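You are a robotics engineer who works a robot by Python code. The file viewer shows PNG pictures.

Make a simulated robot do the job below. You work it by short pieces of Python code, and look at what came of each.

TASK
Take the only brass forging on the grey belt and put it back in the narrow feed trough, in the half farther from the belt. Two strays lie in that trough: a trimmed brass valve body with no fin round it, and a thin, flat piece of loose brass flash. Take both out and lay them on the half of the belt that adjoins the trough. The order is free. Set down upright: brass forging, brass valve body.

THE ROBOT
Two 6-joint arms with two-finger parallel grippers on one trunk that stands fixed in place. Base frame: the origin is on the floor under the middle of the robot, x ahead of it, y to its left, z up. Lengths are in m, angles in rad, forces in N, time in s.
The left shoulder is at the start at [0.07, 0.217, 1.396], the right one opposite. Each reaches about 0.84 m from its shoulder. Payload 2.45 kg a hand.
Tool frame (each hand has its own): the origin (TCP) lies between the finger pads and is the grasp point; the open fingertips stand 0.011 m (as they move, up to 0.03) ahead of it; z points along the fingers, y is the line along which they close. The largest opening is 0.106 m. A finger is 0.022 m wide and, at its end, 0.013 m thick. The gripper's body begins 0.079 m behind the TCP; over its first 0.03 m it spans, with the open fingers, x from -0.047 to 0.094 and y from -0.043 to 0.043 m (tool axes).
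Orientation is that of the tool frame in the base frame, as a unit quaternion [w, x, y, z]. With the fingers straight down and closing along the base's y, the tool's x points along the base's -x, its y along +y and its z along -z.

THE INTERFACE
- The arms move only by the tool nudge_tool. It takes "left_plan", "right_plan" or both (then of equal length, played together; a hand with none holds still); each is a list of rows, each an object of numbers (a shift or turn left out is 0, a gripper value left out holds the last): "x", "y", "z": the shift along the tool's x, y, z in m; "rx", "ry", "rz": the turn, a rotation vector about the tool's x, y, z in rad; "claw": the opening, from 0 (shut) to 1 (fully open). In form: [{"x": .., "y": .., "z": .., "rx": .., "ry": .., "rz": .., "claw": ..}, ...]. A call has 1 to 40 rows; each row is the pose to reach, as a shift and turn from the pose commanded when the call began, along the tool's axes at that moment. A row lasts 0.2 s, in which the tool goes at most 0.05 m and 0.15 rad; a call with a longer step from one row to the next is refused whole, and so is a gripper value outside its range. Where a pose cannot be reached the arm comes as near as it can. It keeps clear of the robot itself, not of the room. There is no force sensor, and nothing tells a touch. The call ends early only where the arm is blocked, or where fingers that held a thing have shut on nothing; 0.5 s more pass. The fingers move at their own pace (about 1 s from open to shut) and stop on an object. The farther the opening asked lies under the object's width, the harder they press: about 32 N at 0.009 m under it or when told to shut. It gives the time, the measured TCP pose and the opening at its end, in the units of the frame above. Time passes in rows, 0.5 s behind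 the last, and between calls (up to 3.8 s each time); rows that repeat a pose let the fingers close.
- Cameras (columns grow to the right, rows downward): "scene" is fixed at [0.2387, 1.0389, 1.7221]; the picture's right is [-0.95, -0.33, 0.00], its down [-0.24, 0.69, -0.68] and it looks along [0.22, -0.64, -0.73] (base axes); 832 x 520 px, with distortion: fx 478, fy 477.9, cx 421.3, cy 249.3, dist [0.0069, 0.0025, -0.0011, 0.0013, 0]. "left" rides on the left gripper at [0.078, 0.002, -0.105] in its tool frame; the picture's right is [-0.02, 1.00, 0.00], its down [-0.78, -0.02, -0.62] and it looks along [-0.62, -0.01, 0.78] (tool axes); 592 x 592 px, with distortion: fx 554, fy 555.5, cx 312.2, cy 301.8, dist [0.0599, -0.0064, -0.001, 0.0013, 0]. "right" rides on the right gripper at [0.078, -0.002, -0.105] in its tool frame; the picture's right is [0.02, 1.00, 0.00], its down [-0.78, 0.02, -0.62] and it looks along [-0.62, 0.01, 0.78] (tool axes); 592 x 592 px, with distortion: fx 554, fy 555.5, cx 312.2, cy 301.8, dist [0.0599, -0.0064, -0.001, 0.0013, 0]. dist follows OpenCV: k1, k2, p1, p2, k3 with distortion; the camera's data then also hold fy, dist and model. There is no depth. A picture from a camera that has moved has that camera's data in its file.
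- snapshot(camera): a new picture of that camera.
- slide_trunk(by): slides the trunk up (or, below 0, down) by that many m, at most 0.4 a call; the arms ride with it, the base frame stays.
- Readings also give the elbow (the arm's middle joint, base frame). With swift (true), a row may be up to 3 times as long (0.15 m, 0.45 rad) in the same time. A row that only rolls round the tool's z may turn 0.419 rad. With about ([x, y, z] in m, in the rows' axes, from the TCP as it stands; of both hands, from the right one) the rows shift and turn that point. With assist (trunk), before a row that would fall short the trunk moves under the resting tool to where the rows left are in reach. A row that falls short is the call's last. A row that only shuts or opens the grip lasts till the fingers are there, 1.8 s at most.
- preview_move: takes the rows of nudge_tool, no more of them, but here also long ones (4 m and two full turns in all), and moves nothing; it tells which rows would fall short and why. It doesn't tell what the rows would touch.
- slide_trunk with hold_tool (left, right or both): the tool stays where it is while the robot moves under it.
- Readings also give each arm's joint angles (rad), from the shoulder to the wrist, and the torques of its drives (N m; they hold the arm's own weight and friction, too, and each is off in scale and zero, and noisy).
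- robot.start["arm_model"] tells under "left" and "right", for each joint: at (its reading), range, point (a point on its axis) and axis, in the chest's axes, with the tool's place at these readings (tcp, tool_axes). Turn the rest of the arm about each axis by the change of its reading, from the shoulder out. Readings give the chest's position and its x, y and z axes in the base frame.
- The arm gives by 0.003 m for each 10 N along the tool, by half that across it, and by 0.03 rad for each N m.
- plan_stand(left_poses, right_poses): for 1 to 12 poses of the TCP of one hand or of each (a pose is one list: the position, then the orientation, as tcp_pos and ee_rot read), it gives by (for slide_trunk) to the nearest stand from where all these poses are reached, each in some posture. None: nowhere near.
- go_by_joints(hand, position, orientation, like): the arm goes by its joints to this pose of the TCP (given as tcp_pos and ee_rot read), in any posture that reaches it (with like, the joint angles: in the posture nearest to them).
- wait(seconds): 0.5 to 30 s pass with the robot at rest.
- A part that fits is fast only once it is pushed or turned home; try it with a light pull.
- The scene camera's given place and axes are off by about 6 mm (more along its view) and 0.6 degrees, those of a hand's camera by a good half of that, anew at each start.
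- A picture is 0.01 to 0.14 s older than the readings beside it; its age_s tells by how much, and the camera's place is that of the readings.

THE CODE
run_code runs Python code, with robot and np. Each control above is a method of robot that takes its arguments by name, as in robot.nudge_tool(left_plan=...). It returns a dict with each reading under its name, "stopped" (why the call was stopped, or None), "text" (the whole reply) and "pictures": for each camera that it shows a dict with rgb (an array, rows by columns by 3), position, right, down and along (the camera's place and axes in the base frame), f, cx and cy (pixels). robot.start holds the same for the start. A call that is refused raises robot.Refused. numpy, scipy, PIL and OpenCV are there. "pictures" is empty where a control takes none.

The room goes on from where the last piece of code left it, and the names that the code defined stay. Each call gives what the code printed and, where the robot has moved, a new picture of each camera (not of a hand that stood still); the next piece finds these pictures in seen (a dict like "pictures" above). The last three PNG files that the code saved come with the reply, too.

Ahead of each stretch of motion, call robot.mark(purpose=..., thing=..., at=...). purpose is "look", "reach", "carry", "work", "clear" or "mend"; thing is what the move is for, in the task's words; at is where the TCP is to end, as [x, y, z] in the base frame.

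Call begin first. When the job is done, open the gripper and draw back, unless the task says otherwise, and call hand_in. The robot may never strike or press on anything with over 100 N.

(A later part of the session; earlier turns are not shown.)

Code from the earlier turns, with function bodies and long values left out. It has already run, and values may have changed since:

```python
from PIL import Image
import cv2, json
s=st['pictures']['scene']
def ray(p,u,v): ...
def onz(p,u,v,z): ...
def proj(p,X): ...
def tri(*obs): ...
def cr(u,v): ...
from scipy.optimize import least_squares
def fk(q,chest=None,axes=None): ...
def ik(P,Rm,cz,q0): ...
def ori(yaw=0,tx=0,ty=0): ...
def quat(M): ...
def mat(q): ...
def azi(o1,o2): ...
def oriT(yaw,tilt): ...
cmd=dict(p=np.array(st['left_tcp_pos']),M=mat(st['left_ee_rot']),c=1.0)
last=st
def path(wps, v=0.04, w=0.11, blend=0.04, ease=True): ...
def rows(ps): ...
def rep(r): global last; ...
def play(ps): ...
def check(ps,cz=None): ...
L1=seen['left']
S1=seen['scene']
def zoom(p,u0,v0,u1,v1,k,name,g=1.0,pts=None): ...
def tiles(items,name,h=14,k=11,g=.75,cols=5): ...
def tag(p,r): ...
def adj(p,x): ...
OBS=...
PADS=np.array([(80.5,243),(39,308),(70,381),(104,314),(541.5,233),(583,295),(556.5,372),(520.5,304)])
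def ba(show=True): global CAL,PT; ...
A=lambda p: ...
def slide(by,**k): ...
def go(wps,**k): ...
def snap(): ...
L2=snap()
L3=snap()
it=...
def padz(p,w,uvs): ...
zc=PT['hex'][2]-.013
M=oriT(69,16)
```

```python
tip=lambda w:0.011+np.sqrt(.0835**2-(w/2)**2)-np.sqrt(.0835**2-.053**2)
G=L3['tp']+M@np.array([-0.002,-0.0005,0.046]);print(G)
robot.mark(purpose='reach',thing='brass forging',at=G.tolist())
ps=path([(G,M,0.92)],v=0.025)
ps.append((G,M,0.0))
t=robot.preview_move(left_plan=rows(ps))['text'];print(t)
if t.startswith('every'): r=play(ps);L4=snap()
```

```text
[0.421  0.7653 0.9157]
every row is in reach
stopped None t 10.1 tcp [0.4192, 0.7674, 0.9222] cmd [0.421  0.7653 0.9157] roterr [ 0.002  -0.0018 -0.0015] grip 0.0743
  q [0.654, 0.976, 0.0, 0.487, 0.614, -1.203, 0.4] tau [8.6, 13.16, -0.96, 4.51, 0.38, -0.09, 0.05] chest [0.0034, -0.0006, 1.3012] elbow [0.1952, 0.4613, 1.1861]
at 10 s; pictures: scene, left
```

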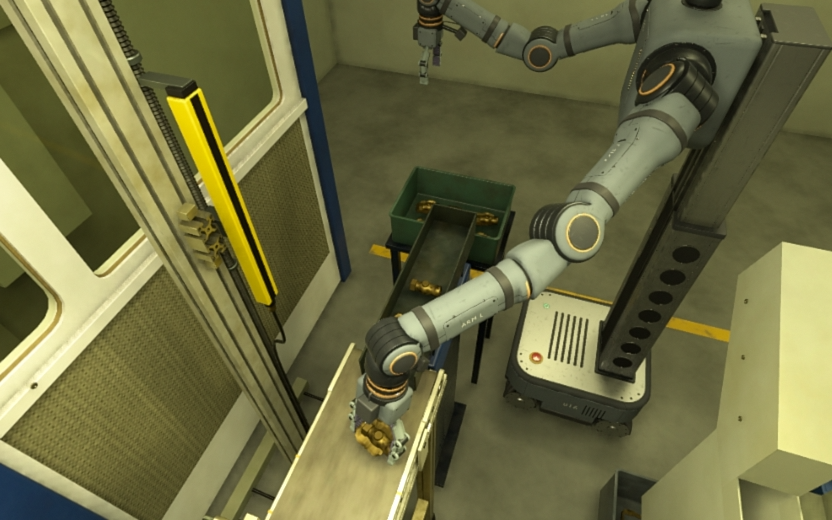

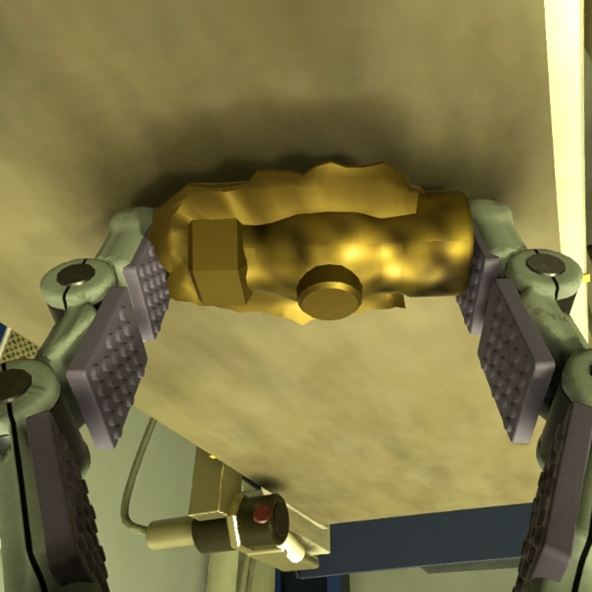

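```python
zoom(L4,100,190,260,360,6,'b.png',.6);zoom(L4,400,180,560,350,6,'c.png',.6)
zoom(L4,140,140,490,340,4,'a.png',.8)
for n in('boss','hex','f1','f2','red','m2'):print(n,proj(A(L4),PT[n]))
```

```text
boss [[319.2329 301.2197]]
hex [[208.9884 285.6614]]
f1 [[290.261 323.804]]
f2 [[392.6917 308.4851]]
red [[260.8546 513.0561]]
m2 [[213.1857 456.4073]]
at 10 s; pictures: b.png, c.png, a.png
```

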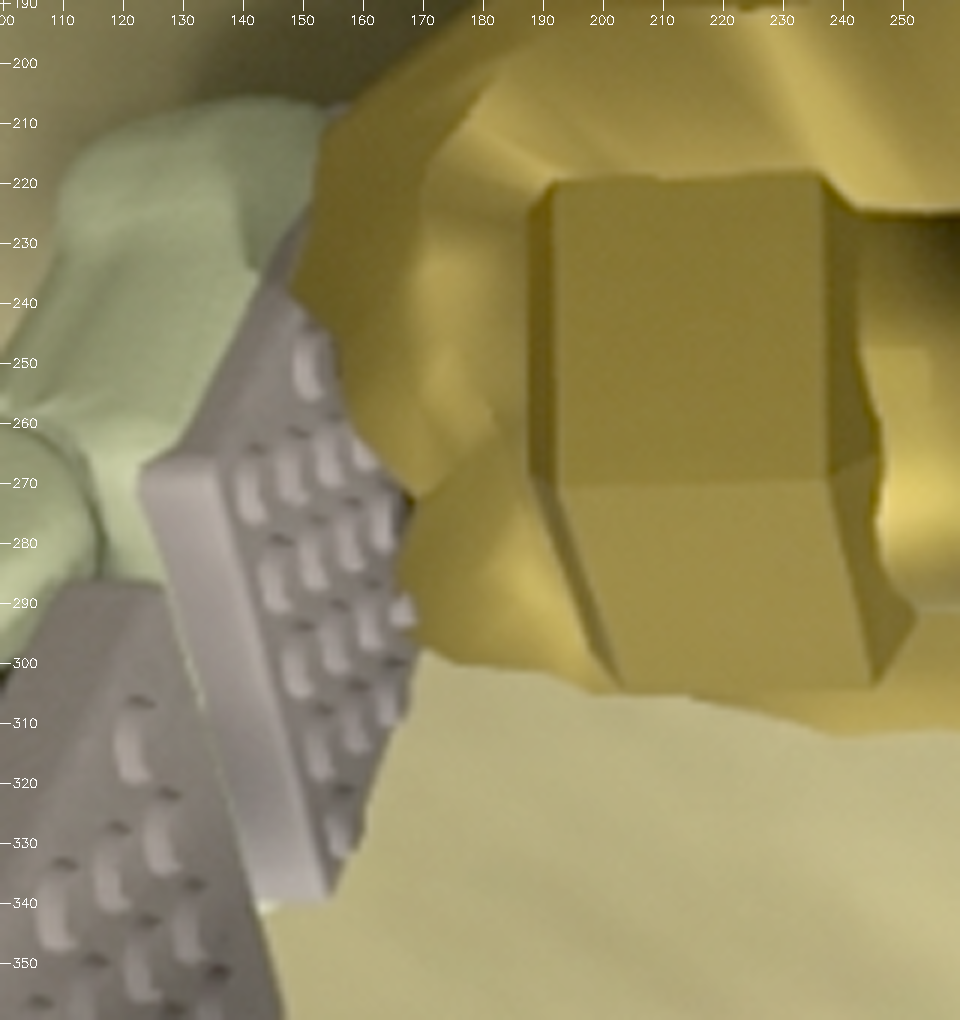

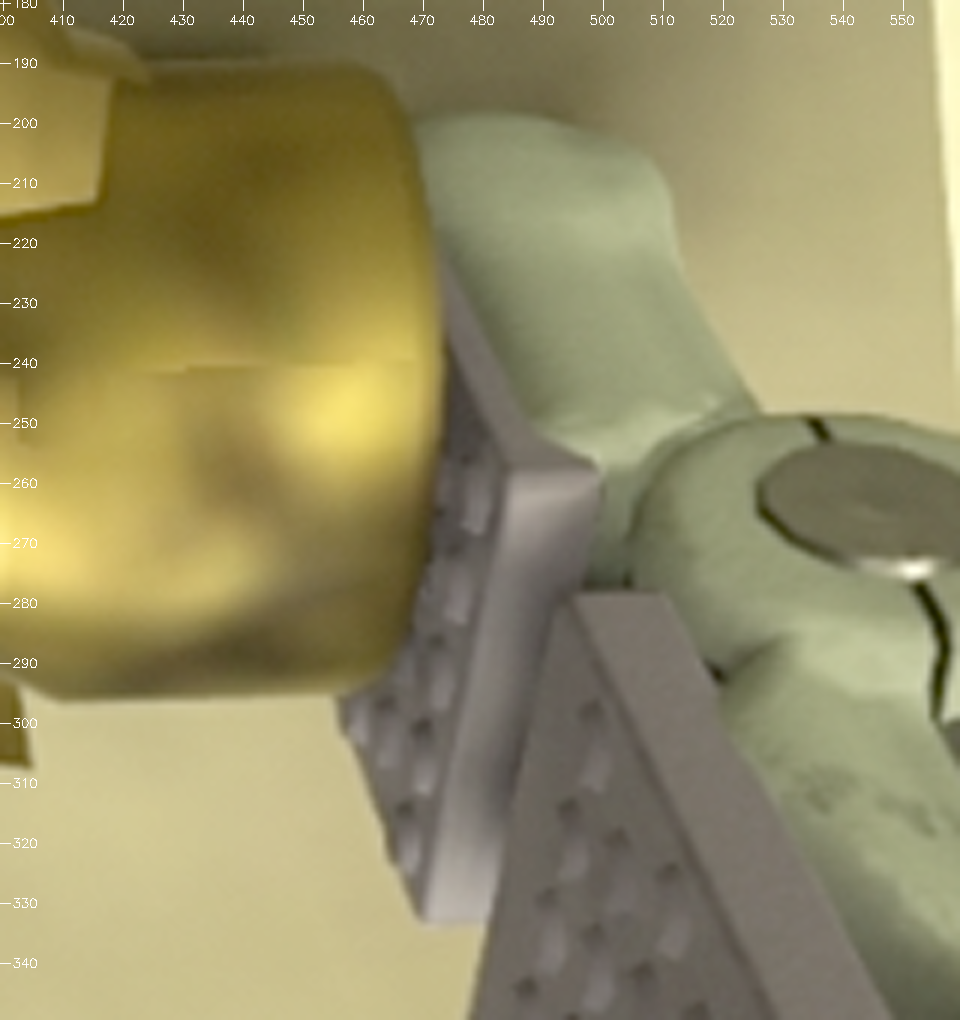

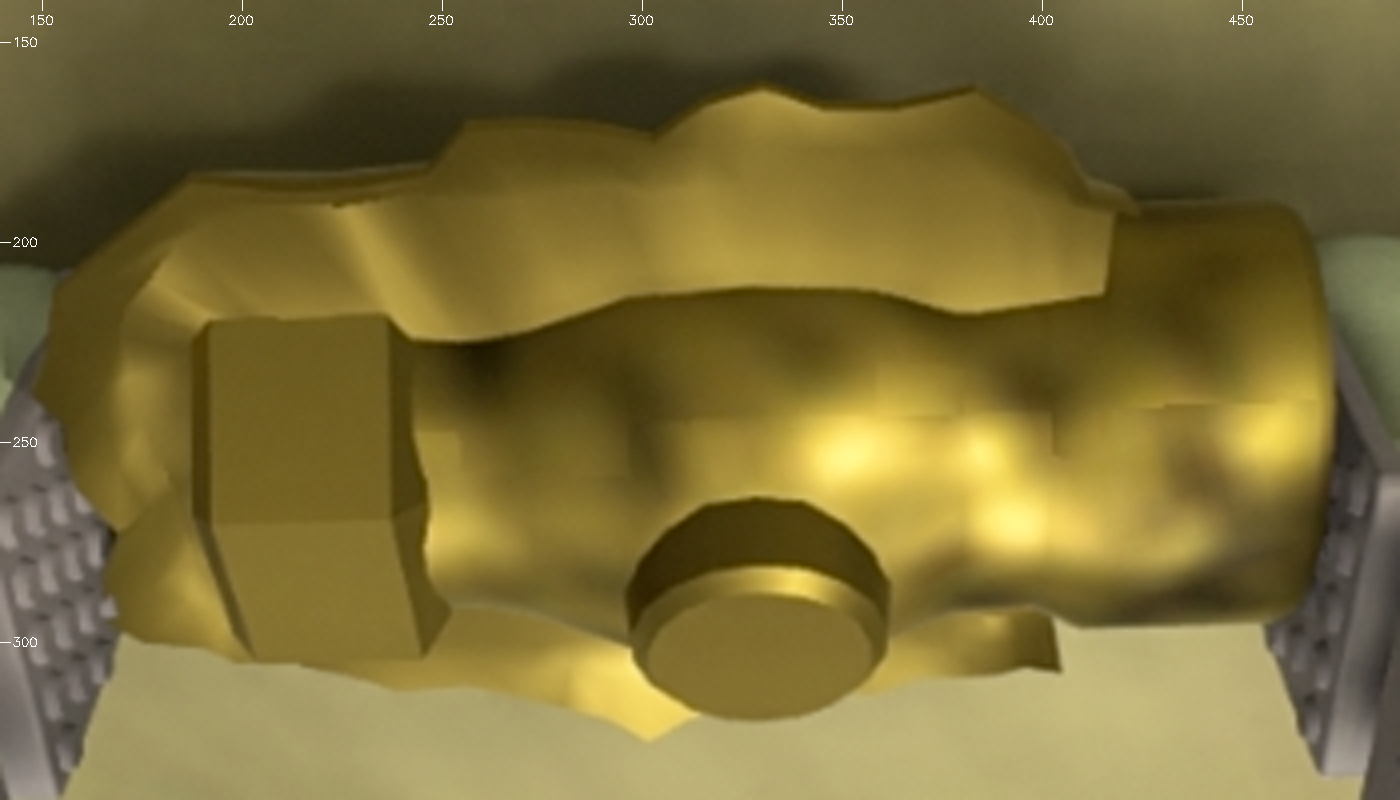

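```python
def padfit(p,obs):
    # obs: (side,-1/+1; sx; rear?; u; v) -> half width, advance
    def f(x):
        T=np.array([[sx*.0104,sy*x[0]+x[2],(-.0157 if rear else .0085)+x[1]] for sy,sx,rear,u,v in obs])
        return (proj(A(p),p['tp']+T@p['tM'].T)-np.array([o[3:] for o in obs])).ravel()
    r=least_squares(f,[.03,0,0]);return r.x,r.fun.round(1)
print(padfit(L4,[(-1,1,1,135.5,267),(-1,-1,1,155,339),(1,1,1,484,258),(1,-1,1,470,333)]))
print(padfit(L3,[(-1,1,1,70,291),(-1,-1,1,96,364.5),(1,1,1,552,280.5),(1,-1,1,529,356.5)]))
print(padfit(L1,[(-1,1,1,39,308),(-1,-1,1,70,381),(1,1,1,583,295),(1,-1,1,556.5,372)]))
As=A(s)
for n,(u,v),z in [('tl',(410,897),.90),('tr',(618,962),.90),('fl',(690,277),.90),('ttl',(399,845),.9524),('ttr',(620,897),.9524),('ftl',(695,218),.9524),('ftr',(864,255),.9524),('valveL',(603,540),.915),('valveR',(725,565),.915),('flashL',(516,705),.902),('fl1',(652,692),.902),('fl2',(630,747),.902),('flF',(560,655),.902),('flN',(585,760),.902),('beltL',(372,775),.90),('beltR',(727,882),.90)]:
    print(n,onz(As,*cr(u,v),z))
```

```text
(array([0.0377, 0.0143, 0.    ]), array([ 0.4, -0.5, -0.5, -0.5,  0.6,  1.5, -0.7, -0.5]))
(array([0.0481, 0.0024, 0.0008]), array([-0.5, -0.6,  0.6,  0.6,  0.2, -0.1, -0.2,  0. ]))
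(array([ 0.0532,  0.0003, -0.    ]), array([ 0.1, -1.1, -0.1,  0.2,  0.2,  0.9, -0.2, -0.1]))
tl [0.4923 0.6655 0.9   ]
tr [0.3882 0.6648 0.9   ]
fl [0.4966 0.2227 0.9   ]
ttl [0.4915 0.6671 0.9524]
ttr [0.3882 0.6592 0.9524]
ftl [0.4933 0.2251 0.9524]
ftr [0.3893 0.2244 0.9524]
valveL [0.4737 0.4456 0.915 ]
valveR [0.4064 0.4408 0.915 ]
flashL [0.4835 0.5506 0.902 ]
fl1 [0.4203 0.521  0.902 ]
fl2 [0.4203 0.5555 0.902 ]
flF [0.473  0.5147 0.902 ]
flN [0.439  0.5698 0.902 ]
beltL [0.5369 0.6106 0.9   ]
beltR [0.3525 0.6099 0.9   ]
at 10 s; pictures: none, as the robot has not moved
```

```python
wps=[([0.425,0.755,0.99],oriT(69,16),0),([0.46,0.62,1.01],oriT(58,16),0),([0.47,0.46,1.01],oriT(35,16),0),([0.445,0.35,1.005],oriT(5,16),0),([0.433,0.33,0.98],oriT(0,16),0)]
ps=path(wps,v=0.04,blend=0.045);check(ps)
```

```text
[0.422 0.763 0.93 ] 0.0 [ 0.64  0.98  0.    0.53  0.62 -1.23  0.42] 0.0 [0.19 0.46 1.19]
[0.424 0.759 0.958] 0.0 [ 0.56  1.03  0.    0.68  0.69 -1.32  0.49] 0.0 [0.18 0.47 1.19]
[0.428 0.742 0.983] 0.0 [ 0.45  1.09  0.    0.86  0.78 -1.39  0.59] 0.0 [0.16 0.48 1.19]
[0.436 0.714 0.996] 0.0 [ 0.32  1.15  0.    1.04  0.88 -1.42  0.67] 0.0 [0.14 0.49 1.2 ]
[0.445 0.678 1.001] 0.0 [ 0.2   1.2   0.    1.21  0.96 -1.43  0.77] 0.0 [0.12 0.49 1.2 ]
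[0.454 0.642 1.006] 0.0 [ 0.14  1.23  0.    1.35  1.   -1.44  0.84] 0.0 [0.11 0.5  1.21]
[0.46  0.605 1.009] 0.0 [ 0.08  1.25  0.    1.48  1.03 -1.44  0.89] 0.0 [0.11 0.5  1.21]
[0.463 0.568 1.01 ] 0.0 [ 0.02  1.29  0.    1.6   1.06 -1.43  0.92] 0.0 [0.1  0.5  1.22]
[0.466 0.53  1.01 ] 0.0 [-0.01  1.28  0.    1.7   1.06 -1.43  0.93] 0.0 [0.1  0.5  1.22]
[0.468 0.494 1.01 ] 0.0 [ 0.    1.23  0.    1.8   1.02 -1.48  0.91] 0.0 [0.1 0.5 1.2]
[0.468 0.462 1.01 ] 0.0 [ 0.01  1.18  0.    1.87  0.98 -1.52  0.87] 0.0 [0.1  0.49 1.19]
[0.464 0.436 1.009] 0.0 [-0.    1.16  0.    1.94  0.98 -1.52  0.83] 0.0 [0.1  0.49 1.18]
[0.46  0.414 1.008] 0.0 [-0.03  1.16  0.    2.    0.99 -1.51  0.78] 0.0 [0.1  0.49 1.18]
[0.455 0.393 1.007] 0.0 [-0.04  1.14  0.    2.05  0.98 -1.52  0.72] 0.0 [0.1  0.49 1.18]
[0.45  0.371 1.006] 0.0 [-0.04  1.1   0.    2.1   0.97 -1.54  0.65] 0.0 [0.09 0.48 1.17]
[0.443 0.35  0.999] 0.0 [-0.06  1.04  0.    2.14  0.93 -1.56  0.57] 0.0 [0.09 0.47 1.15]
[0.437 0.337 0.989] 0.0 [-0.08  0.99  0.    2.16  0.89 -1.57  0.51] 0.0 [0.09 0.46 1.14]
[0.433 0.33  0.98 ] 0.0 [-0.11  0.95  0.    2.17  0.86 -1.56  0.48] 0.0 [0.08 0.46 1.13]
every row is in reach
at 10 s; pictures: scene
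```

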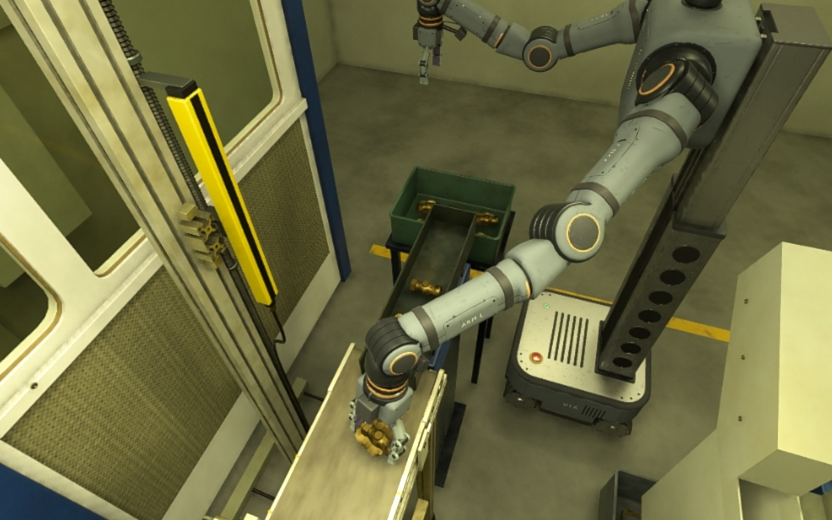

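```python
robot.mark(purpose='carry',thing='brass forging',at=[0.435,0.33,0.932])
r=play(ps);L5=snap()
```

```text
stopped None t 14.2 tcp [0.4322, 0.3308, 0.9801] cmd [0.433 0.33  0.98 ] roterr [ 0.004  -0.0037  0.0006] grip 0.0743
  q [-0.129, 0.998, 0.0, 2.196, 0.876, -1.536, 0.513] tau [8.6, 11.58, -0.91, 5.94, -0.07, 0.03, 0.09] chest [0.0049, 0.0018, 1.3014] elbow [0.082, 0.4662, 1.1388]
at 14 s; pictures: scene, left
```

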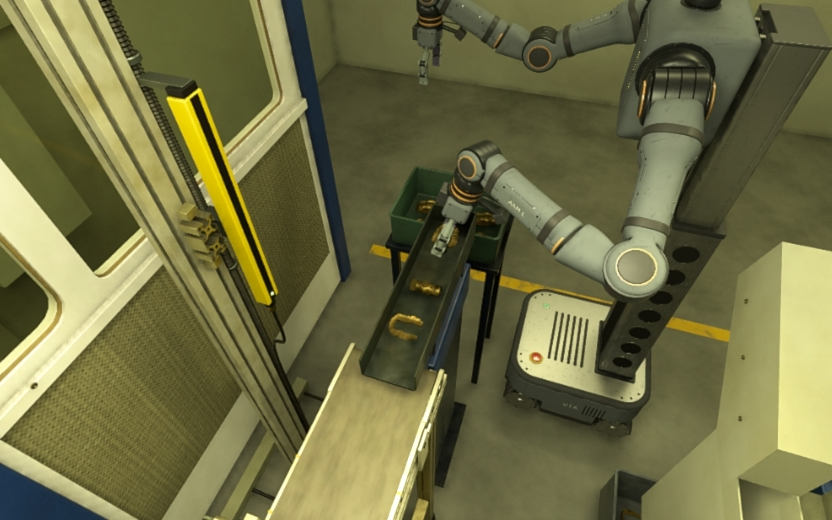

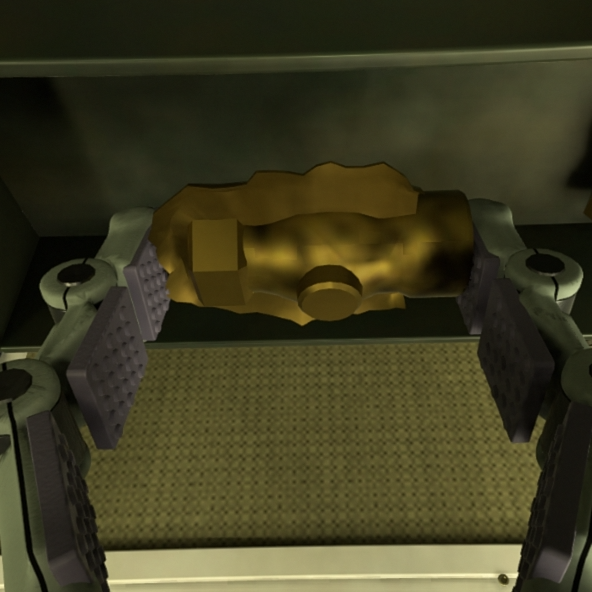

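```python
a5=A(L5)
print('near wall top',[onz(a5,u,v,.9524) for u,v in((5,63),(300,56),(585,50))])
print('far wall top',[onz(a5,u,v,.9524) for u,v in((5,347),(160,344),(470,339))])
print('floor corner',[onz(a5,u,v,.900) for u,v in((40,237),(100,235),(520,224),(585,222))])
print('stereo floor corner',tri((a5,40,237),(As,*cr(690,277))),tri((a5,0,347),(As,*cr(695,218))))
zoom(L5,0,0,592,400,2,'a.png',.5)
zoom(S1,350,330,430,400,12,'c.png',.6)
zoom(s,405,195,490,305,11,'b.png',.55)
```

```text
near wall top [array([0.3888, 0.2707, 0.9524]), array([0.388 , 0.3289, 0.9524]), array([0.3889, 0.3849, 0.9524])]
far wall top [array([0.4944, 0.2216, 0.9524]), array([0.4949, 0.2754, 0.9524]), array([0.496 , 0.3859, 0.9524])]
floor corner [array([0.4948, 0.2195, 0.9   ]), array([0.4942, 0.2438, 0.9   ]), array([0.4933, 0.4148, 0.9   ]), array([0.4933, 0.4405, 0.9   ])]
stereo floor corner (array([0.4982, 0.2177, 0.8961]), [array([ 1.5, -1.3]), array([ 0. , -0.3])]) (array([0.494 , 0.2214, 0.9513]), [array([ 4.8, -3.2]), array([ 0.2, -0.7])])
at 14 s; pictures: a.png, c.png, b.png
```

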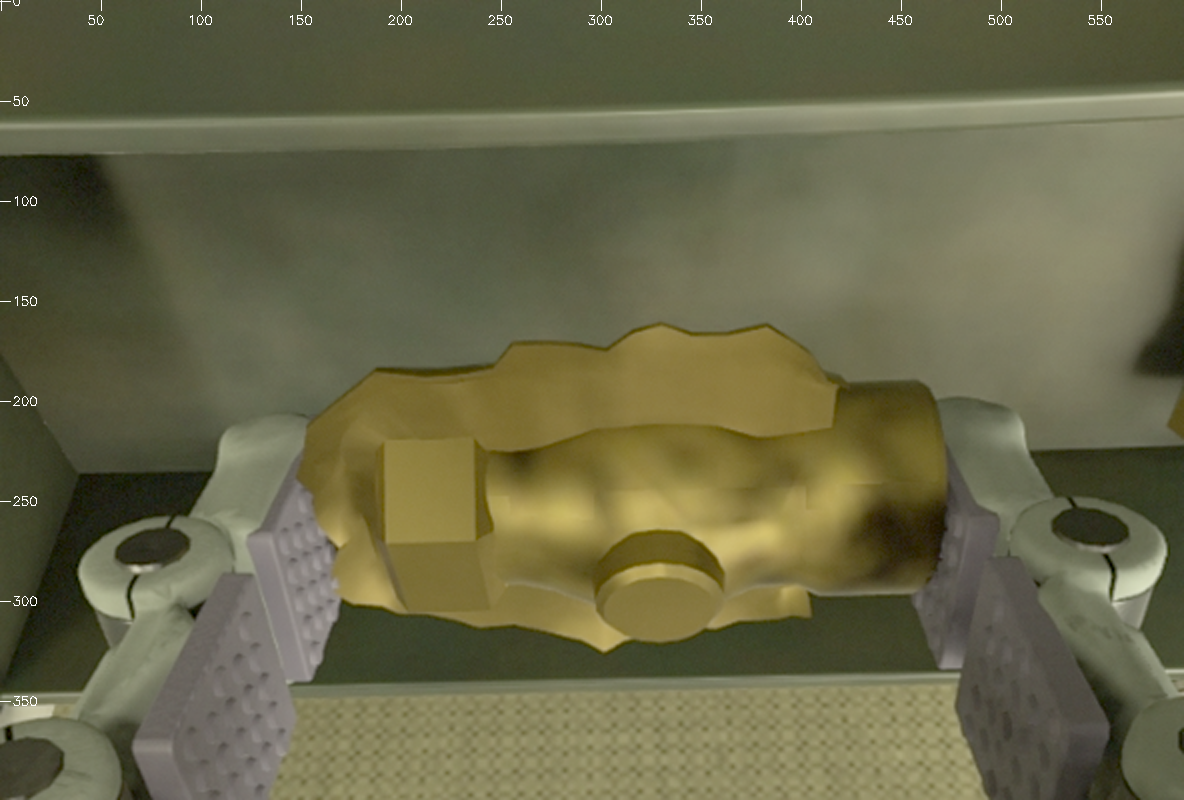

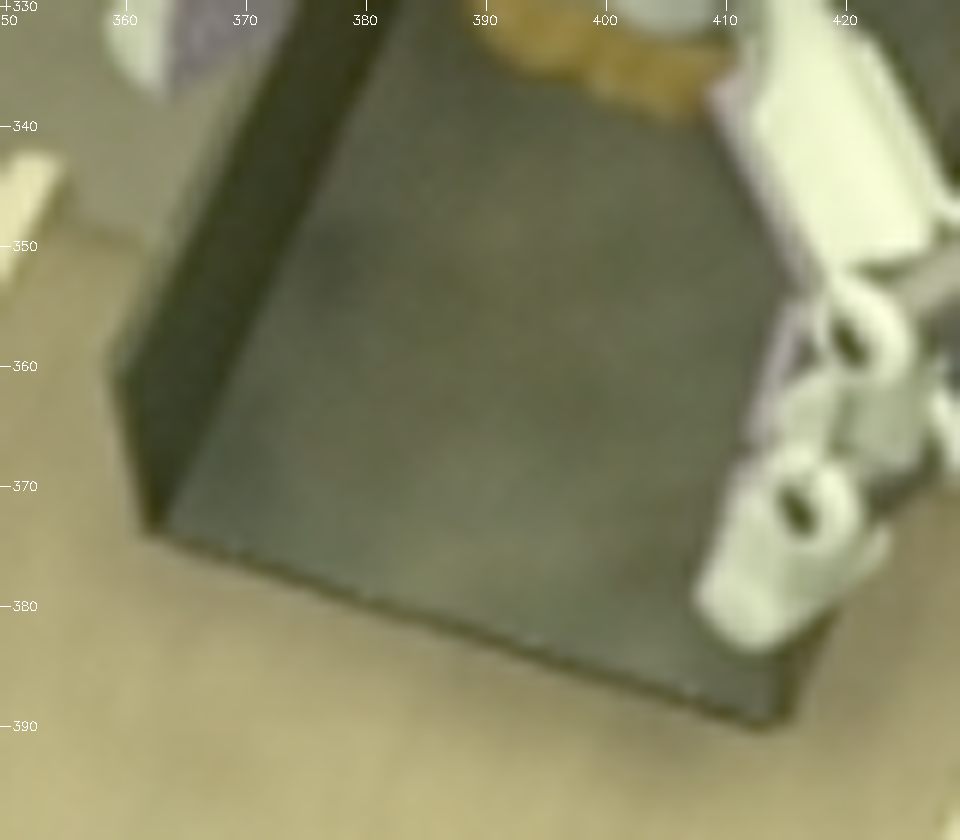

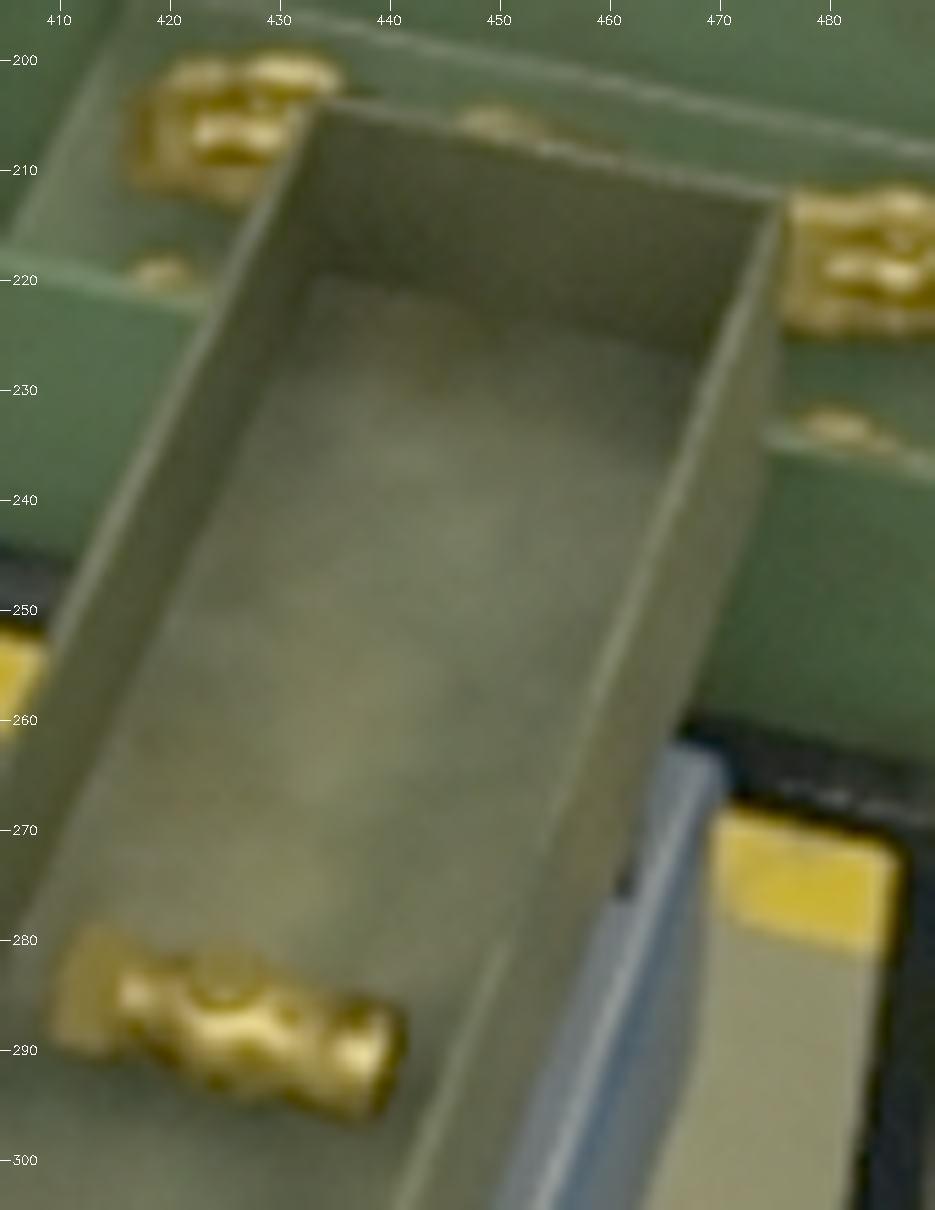

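```python
robot.mark(purpose='carry',thing='brass forging',at=[0.435,0.33,0.930])
r=go([([0.435,0.33,0.930],None,0)],v=0.018);L6=snap()
```

```text
stopped None t 15.7 tcp [0.4336, 0.3308, 0.9315] cmd [0.435 0.33  0.93 ] roterr [ 0.0023 -0.0017 -0.0017] grip 0.0743
  q [-0.162, 0.799, 0.0, 2.11, 0.703, -1.522, 0.375] tau [6.15, 10.0, -1.09, 5.81, 0.27, -0.23, 0.01] chest [0.0037, -0.0001, 1.3024] elbow [0.0641, 0.4296, 1.0925]
at 16 s; pictures: scene, left
```

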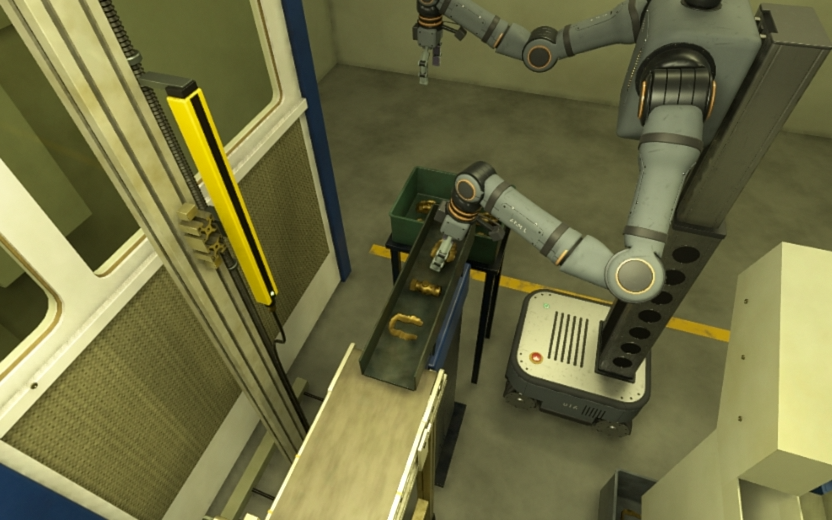

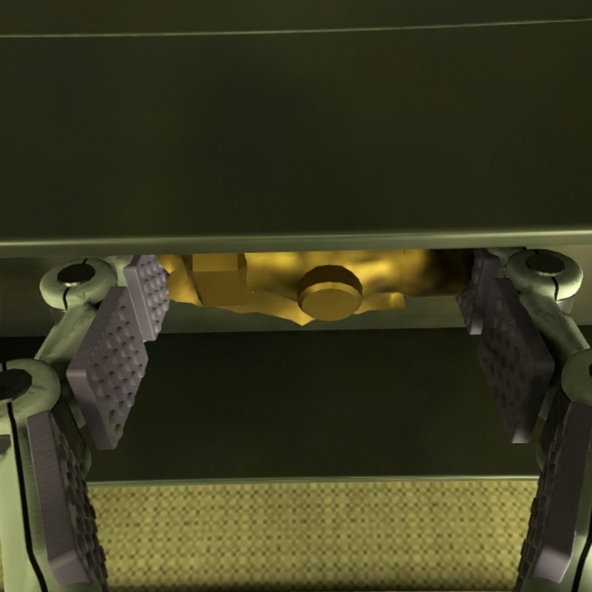

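```python
def lineyz(o1,o2):
    a,da=ray(*o1);b,db=ray(*o2);t=np.linalg.solve(np.c_[da[[0,2]],-db[[0,2]]],(b-a)[[0,2]]);return a+t[0]*da
print('floor line',lineyz((a5,300,230.5),(A(L6),300,329.5)))
P=cmd['p'].copy();M0=cmd['M']
robot.mark(purpose='clear',thing='brass forging',at=[0.432,0.335,0.975])
ps=[(P-[0,0,.002],M0,0.9)]
sv=dict(cmd);cmd.update(p=ps[0][0],c=0.9)
ps+=path([([0.432,0.331,0.975],oriT(0,14),0.9),([0.433,0.38,0.985],oriT(2,11),0.72),([0.433,0.443,0.98],oriT(4,9),0.56)],v=0.03,blend=0.02)
cmd.update(sv)
check(ps)
```

```text
floor line [0.4942 0.3255 0.8996]
[0.435 0.33  0.928] 0.9 [-0.15  0.76  0.    2.08  0.68 -1.53  0.34] 0.0 [0.07 0.42 1.09]
[0.434 0.33  0.938] 0.9 [-0.13  0.79  0.    2.1   0.71 -1.55  0.36] 0.0 [0.07 0.43 1.09]
[0.433 0.331 0.958] 0.9 [-0.11  0.85  0.    2.12  0.78 -1.59  0.41] 0.0 [0.08 0.44 1.1 ]
[0.432 0.342 0.976] 0.86 [-0.09  0.96  0.    2.12  0.89 -1.59  0.45] 0.0 [0.09 0.46 1.13]
[0.433 0.367 0.982] 0.77 [-0.1   1.1   0.    2.07  1.01 -1.52  0.47] 0.0 [0.09 0.48 1.17]
[0.433 0.393 0.984] 0.69 [-0.14  1.24  0.    2.01  1.13 -1.42  0.46] 0.0 [0.09 0.5  1.2 ]
[0.433 0.418 0.982] 0.62 [-0.19  1.36  0.    1.95  1.23 -1.31  0.45] 0.0 [0.09 0.51 1.24]
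[0.433 0.435 0.981] 0.58 [-0.24  1.45  0.    1.91  1.31 -1.24  0.43] 0.0 [0.09 0.51 1.26]
[0.433 0.443 0.98 ] 0.56 [-0.27  1.5   0.    1.89  1.35 -1.19  0.41] 0.0 [0.09 0.51 1.27]
left hand would fall short: row 9 (row 9: the arm can't take that pose from this posture; short by 0.01 m and 0.0 rad; the last pose is in reach with the trunk moved by 0.05 m; with assist the robot looks for a place from which the rows are in reach)
at 16 s; pictures: scene
```

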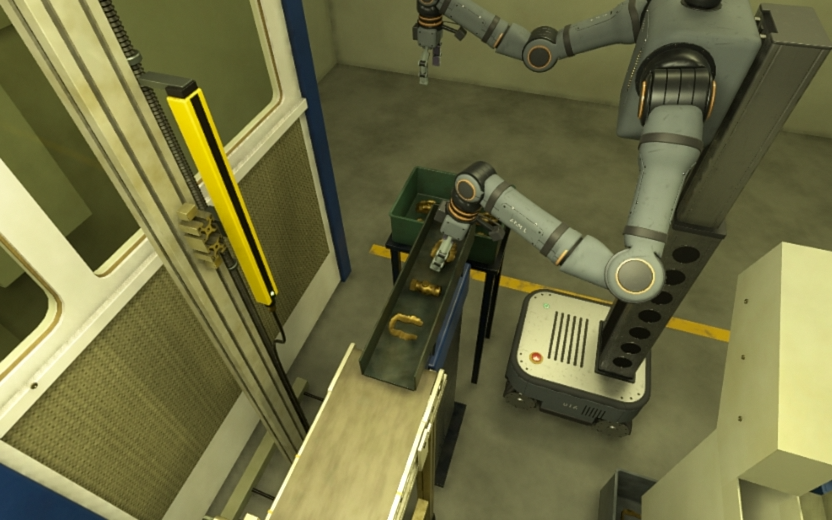

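```python
for P_,y,t in [([.432,.443,.98],4,14),([.435,.443,.934],4,14),([.445,.46,.995],10,14),([.46,.54,1.005],30,14),([.45,.65,1.005],55,14),([.405,.77,.995],70,14)]:
    print(P_,ik(np.array(P_),oriT(y,t),1.372,[.3,.8,0,1.2,.7,-1.5,.3])[:2])
robot.mark(purpose='clear',thing='brass forging',at=[0.435,0.33,0.998])
play([(P-[0,0,.002],M0,0.9)])
slide(0.07);L7=snap()
```

```text
[0.432, 0.443, 0.98] (array([-0.293 ,  1.2072,  0.    ,  1.8437,  1.0594, -1.153 ,  0.3547]), np.float64(9.156956625417746e-13))
[0.435, 0.443, 0.934] (array([-0.2109,  0.9565,  0.    ,  1.7366,  0.8817, -1.2182,  0.2182]), np.float64(1.6541394174908796e-10))
[0.445, 0.46, 0.995] (array([-0.2132,  1.1868,  0.    ,  1.7987,  1.0536, -1.2218,  0.4101]), np.float64(1.4469100050119124e-08))
[0.46, 0.54, 1.005] (array([-0.0567,  1.1391,  0.    ,  1.568 ,  1.014 , -1.302 ,  0.5415]), np.float64(2.4704474120182158e-09))
[0.45, 0.65, 1.005] (array([ 0.1696,  1.071 ,  0.    ,  1.1869,  0.9002, -1.3531,  0.6422]), np.float64(2.224438941582929e-13))
[0.405, 0.77, 0.995] (array([ 0.7004,  0.99  ,  0.    ,  0.4201,  0.6123, -1.2211,  0.3651]), np.float64(6.52186506614863e-14))
stopped None t 17.1 tcp [0.4341, 0.3318, 0.9282] cmd [0.435 0.33  0.928] roterr [ 0.0023 -0.0017 -0.0017] grip 0.0948
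  q [-0.161, 0.791, 0.0, 2.098, 0.696, -1.518, 0.365] tau [8.35, 10.31, -1.11, 6.3, 0.07, -0.07, 0.02] chest [0.0041, -0.0001, 1.3022] elbow [0.0666, 0.4289, 1.093]
stopped None t 18.6 tcp [0.4349, 0.3329, 0.9984] cmd [0.435 0.33  0.998] roterr [ 0.0023 -0.0017 -0.0017] grip 0.0948
  q [-0.162, 0.796, 0.0, 2.098, 0.702, -1.517, 0.367] tau [8.36, 11.2, -1.1, 6.83, 0.23, -0.06, 0.09] chest [0.0036, 0.0022, 1.3705] elbow [0.0647, 0.4308, 1.1615]
at 19 s; pictures: scene, right, left
```

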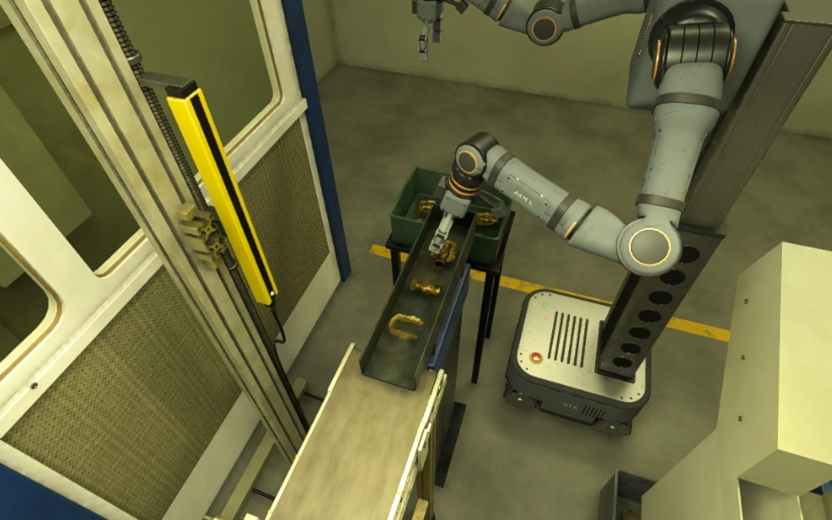

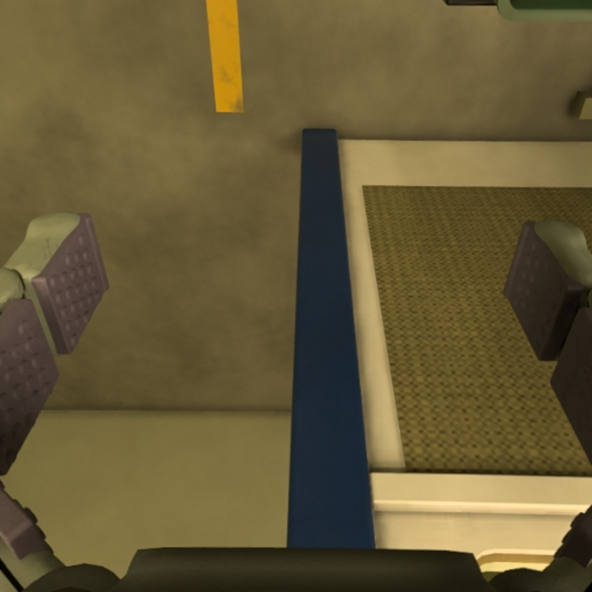

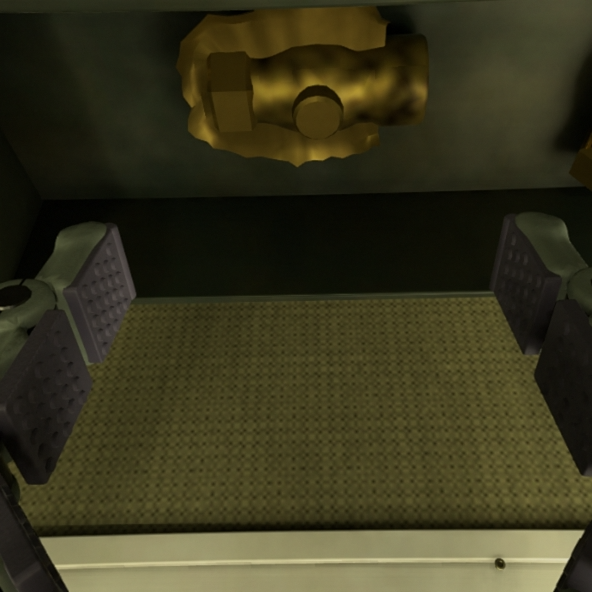

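```python
robot.mark(purpose='reach',thing='brass valve body',at=[0.435,0.443,0.935])
r=go([([0.434,0.40,0.998],oriT(3,14.5),0.62),([0.431,0.442,0.988],oriT(4,14),0.55)],v=0.035,blend=0.025);L8=snap()
zoom(L8,130,0,500,340,4,'a.png',.5)
```

```text
stopped None t 21.0 tcp [0.4301, 0.4435, 0.9875] cmd [0.431 0.442 0.988] roterr [ 0.0036 -0.0003 -0.0008] grip 0.0595
  q [-0.379, 1.363, 0.0, 1.883, 1.145, -1.047, 0.433] tau [7.63, 15.04, -1.1, 3.06, 0.22, 0.04, 0.1] chest [0.0035, 0.0027, 1.3705] elbow [0.0756, 0.5101, 1.3035]
at 21 s; pictures: scene, left, a.png
```

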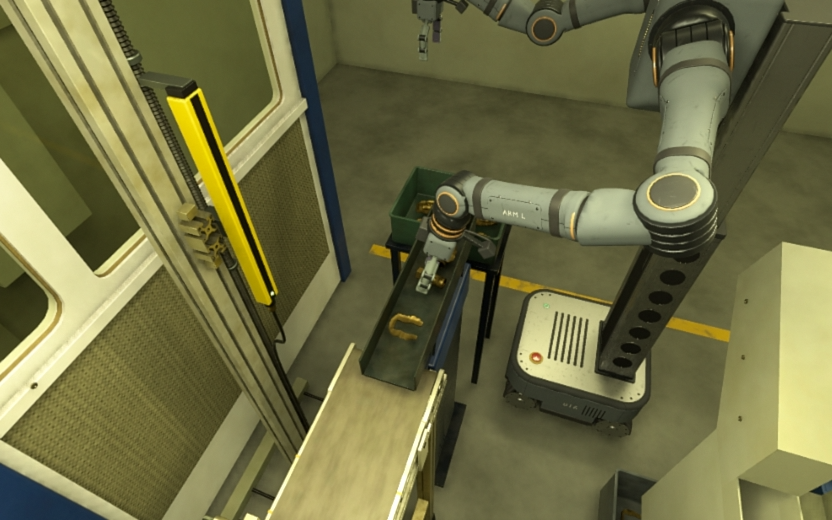

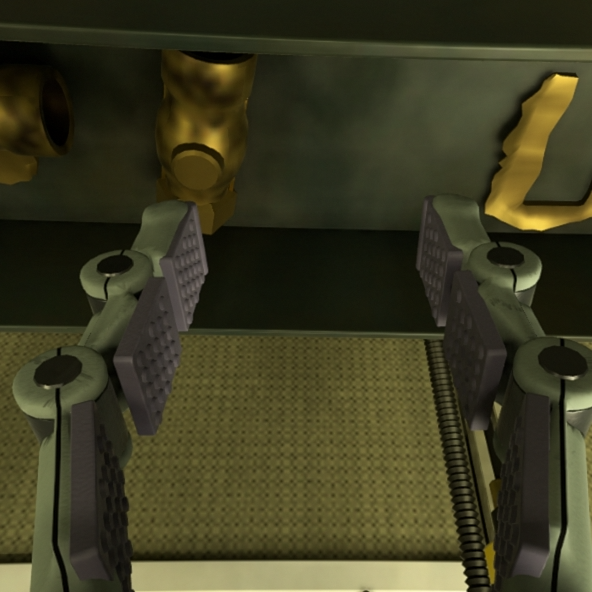

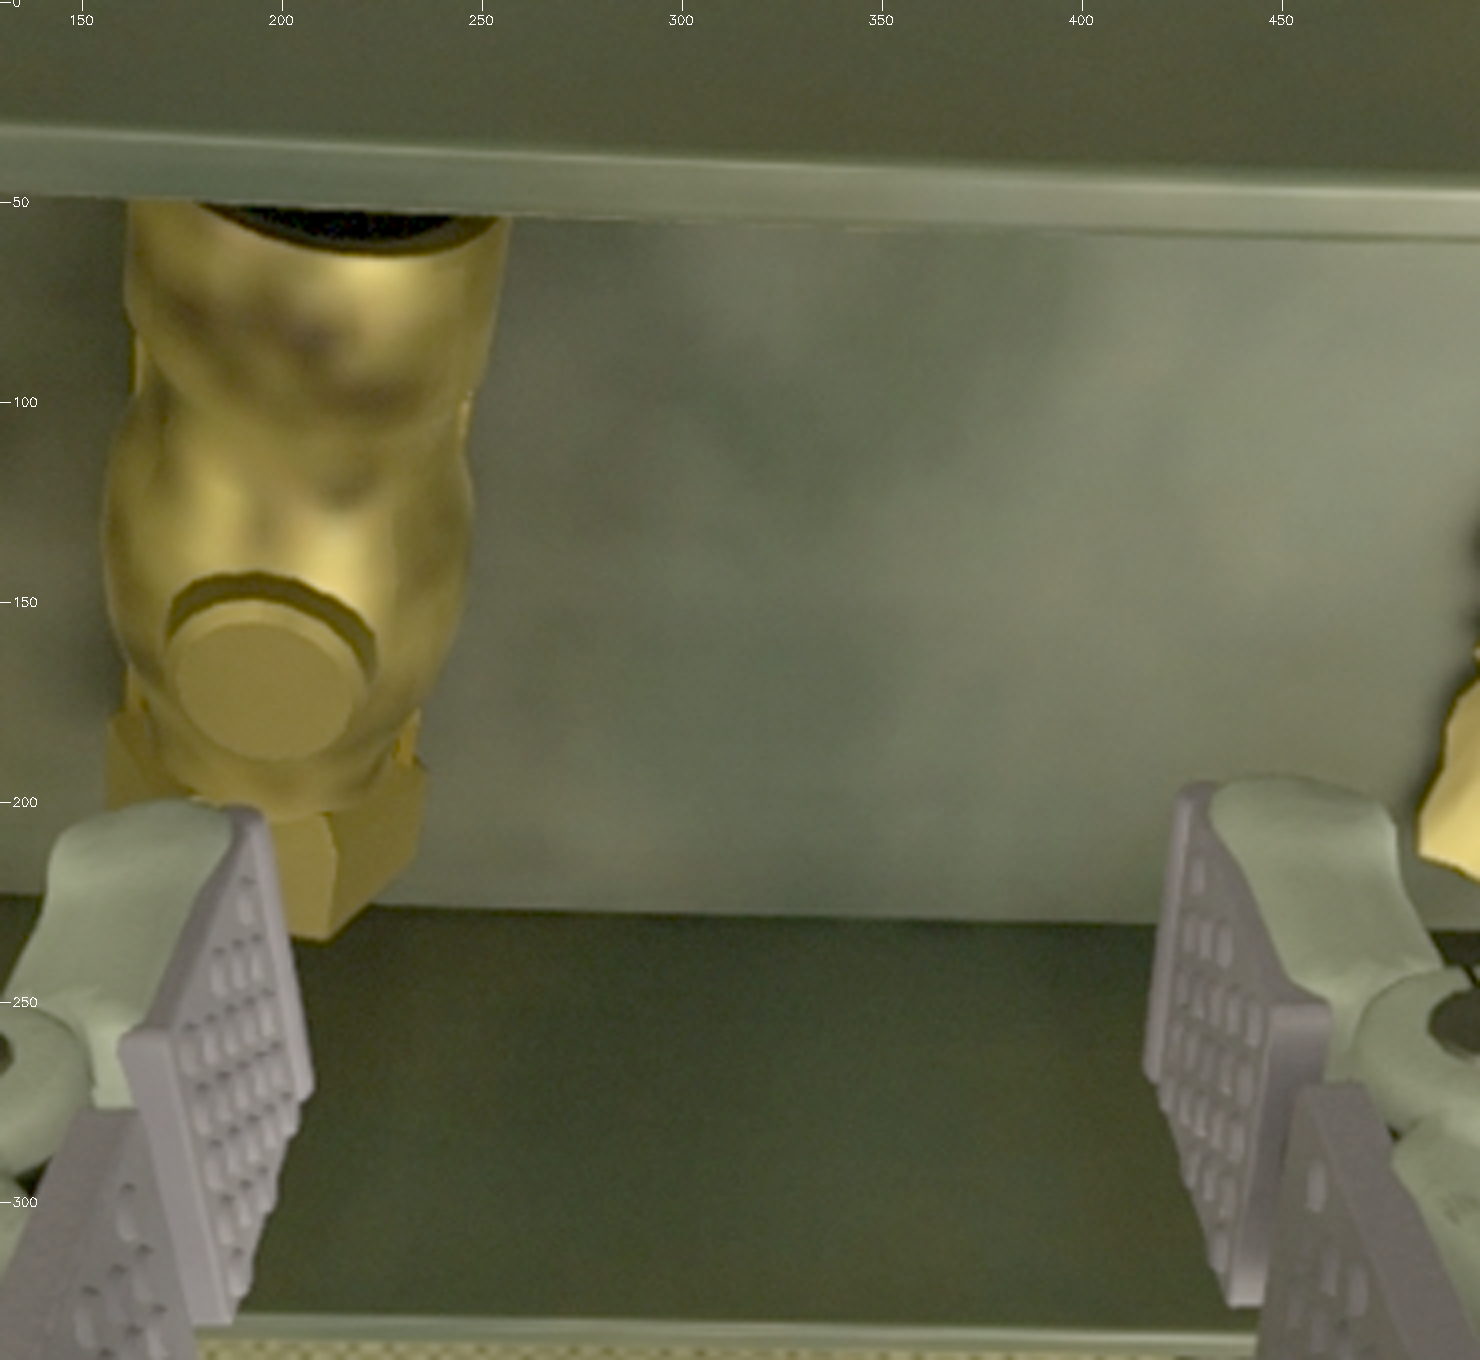

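```python
S8=seen['scene']
S8b=robot.snapshot(camera='scene')['pictures']['scene'];L8b=snap()
T=[]
for p in (s,S8,S8b):
    a=p['rgb'][225:350,380:475];T.append(cv2.resize((255*(a/255.)**.6).astype(np.uint8),None,fx=6,fy=6,interpolation=cv2.INTER_CUBIC))
Image.fromarray(np.hstack(T)).save('a.png')
a8=A(L8)
print('boss now',onz(a8,196.5,171.5,.932),'before',onz(As,425,282,.932))
print('end top',onz(a8,210,62,.9275),'hex corners',onz(a8,157,180,.915),onz(a8,236,192,.915),'hex top',onz(a8,211,234,.9272),onz(a8,212,207,.9272))
print('sides',[onz(a8,u,v,.915) for u,v in((162,52),(256,56),(156,130),(247,130),(163,90),(247,100),(161,170),(234,178))])
print('forging boss',onz(A(L7),318,118,.932),'end',onz(A(L7),428,80,.915),'end now',onz(a8,56,112,.915))
print('flash',onz(a8,566,74,.903),onz(a8,485,211,.903))
print(padfit(L8,[(-1,1,1,171,259),(-1,-1,1,187,330),(1,1,1,447,252),(1,-1,1,437,325)]))
zoom(L8,460,50,592,250,6,'b.png',.6)
```

```text
boss now [0.4396 0.4097 0.932 ] before [0.4418 0.4415 0.932 ]
end top [0.4076 0.4165 0.9275] hex corners [0.4578 0.3924 0.915 ] [0.4619 0.4192 0.915 ] hex top [0.4709 0.4107 0.9272] [0.4581 0.4122 0.9272]
sides [array([0.4124, 0.4016, 0.915 ]), array([0.4122, 0.4277, 0.915 ]), array([0.4378, 0.3955, 0.915 ]), array([0.4363, 0.4242, 0.915 ]), array([0.4239, 0.3999, 0.915 ]), array([0.4259, 0.4246, 0.915 ]), array([0.4534, 0.3944, 0.915 ]), array([0.4557, 0.4189, 0.915 ])]
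forging boss [0.4334 0.3353 0.932 ] end [0.433  0.3703 0.915 ] end now [0.4331 0.3665 0.915 ]
flash [0.4212 0.524  0.903 ] [0.4786 0.5162 0.903 ]
(array([ 0.0308,  0.0177, -0.0004]), array([ 0.5, -0.2, -0.6, -0.6,  0.6,  1.2, -0.6, -0.3]))
at 21 s; pictures: a.png, b.png
```

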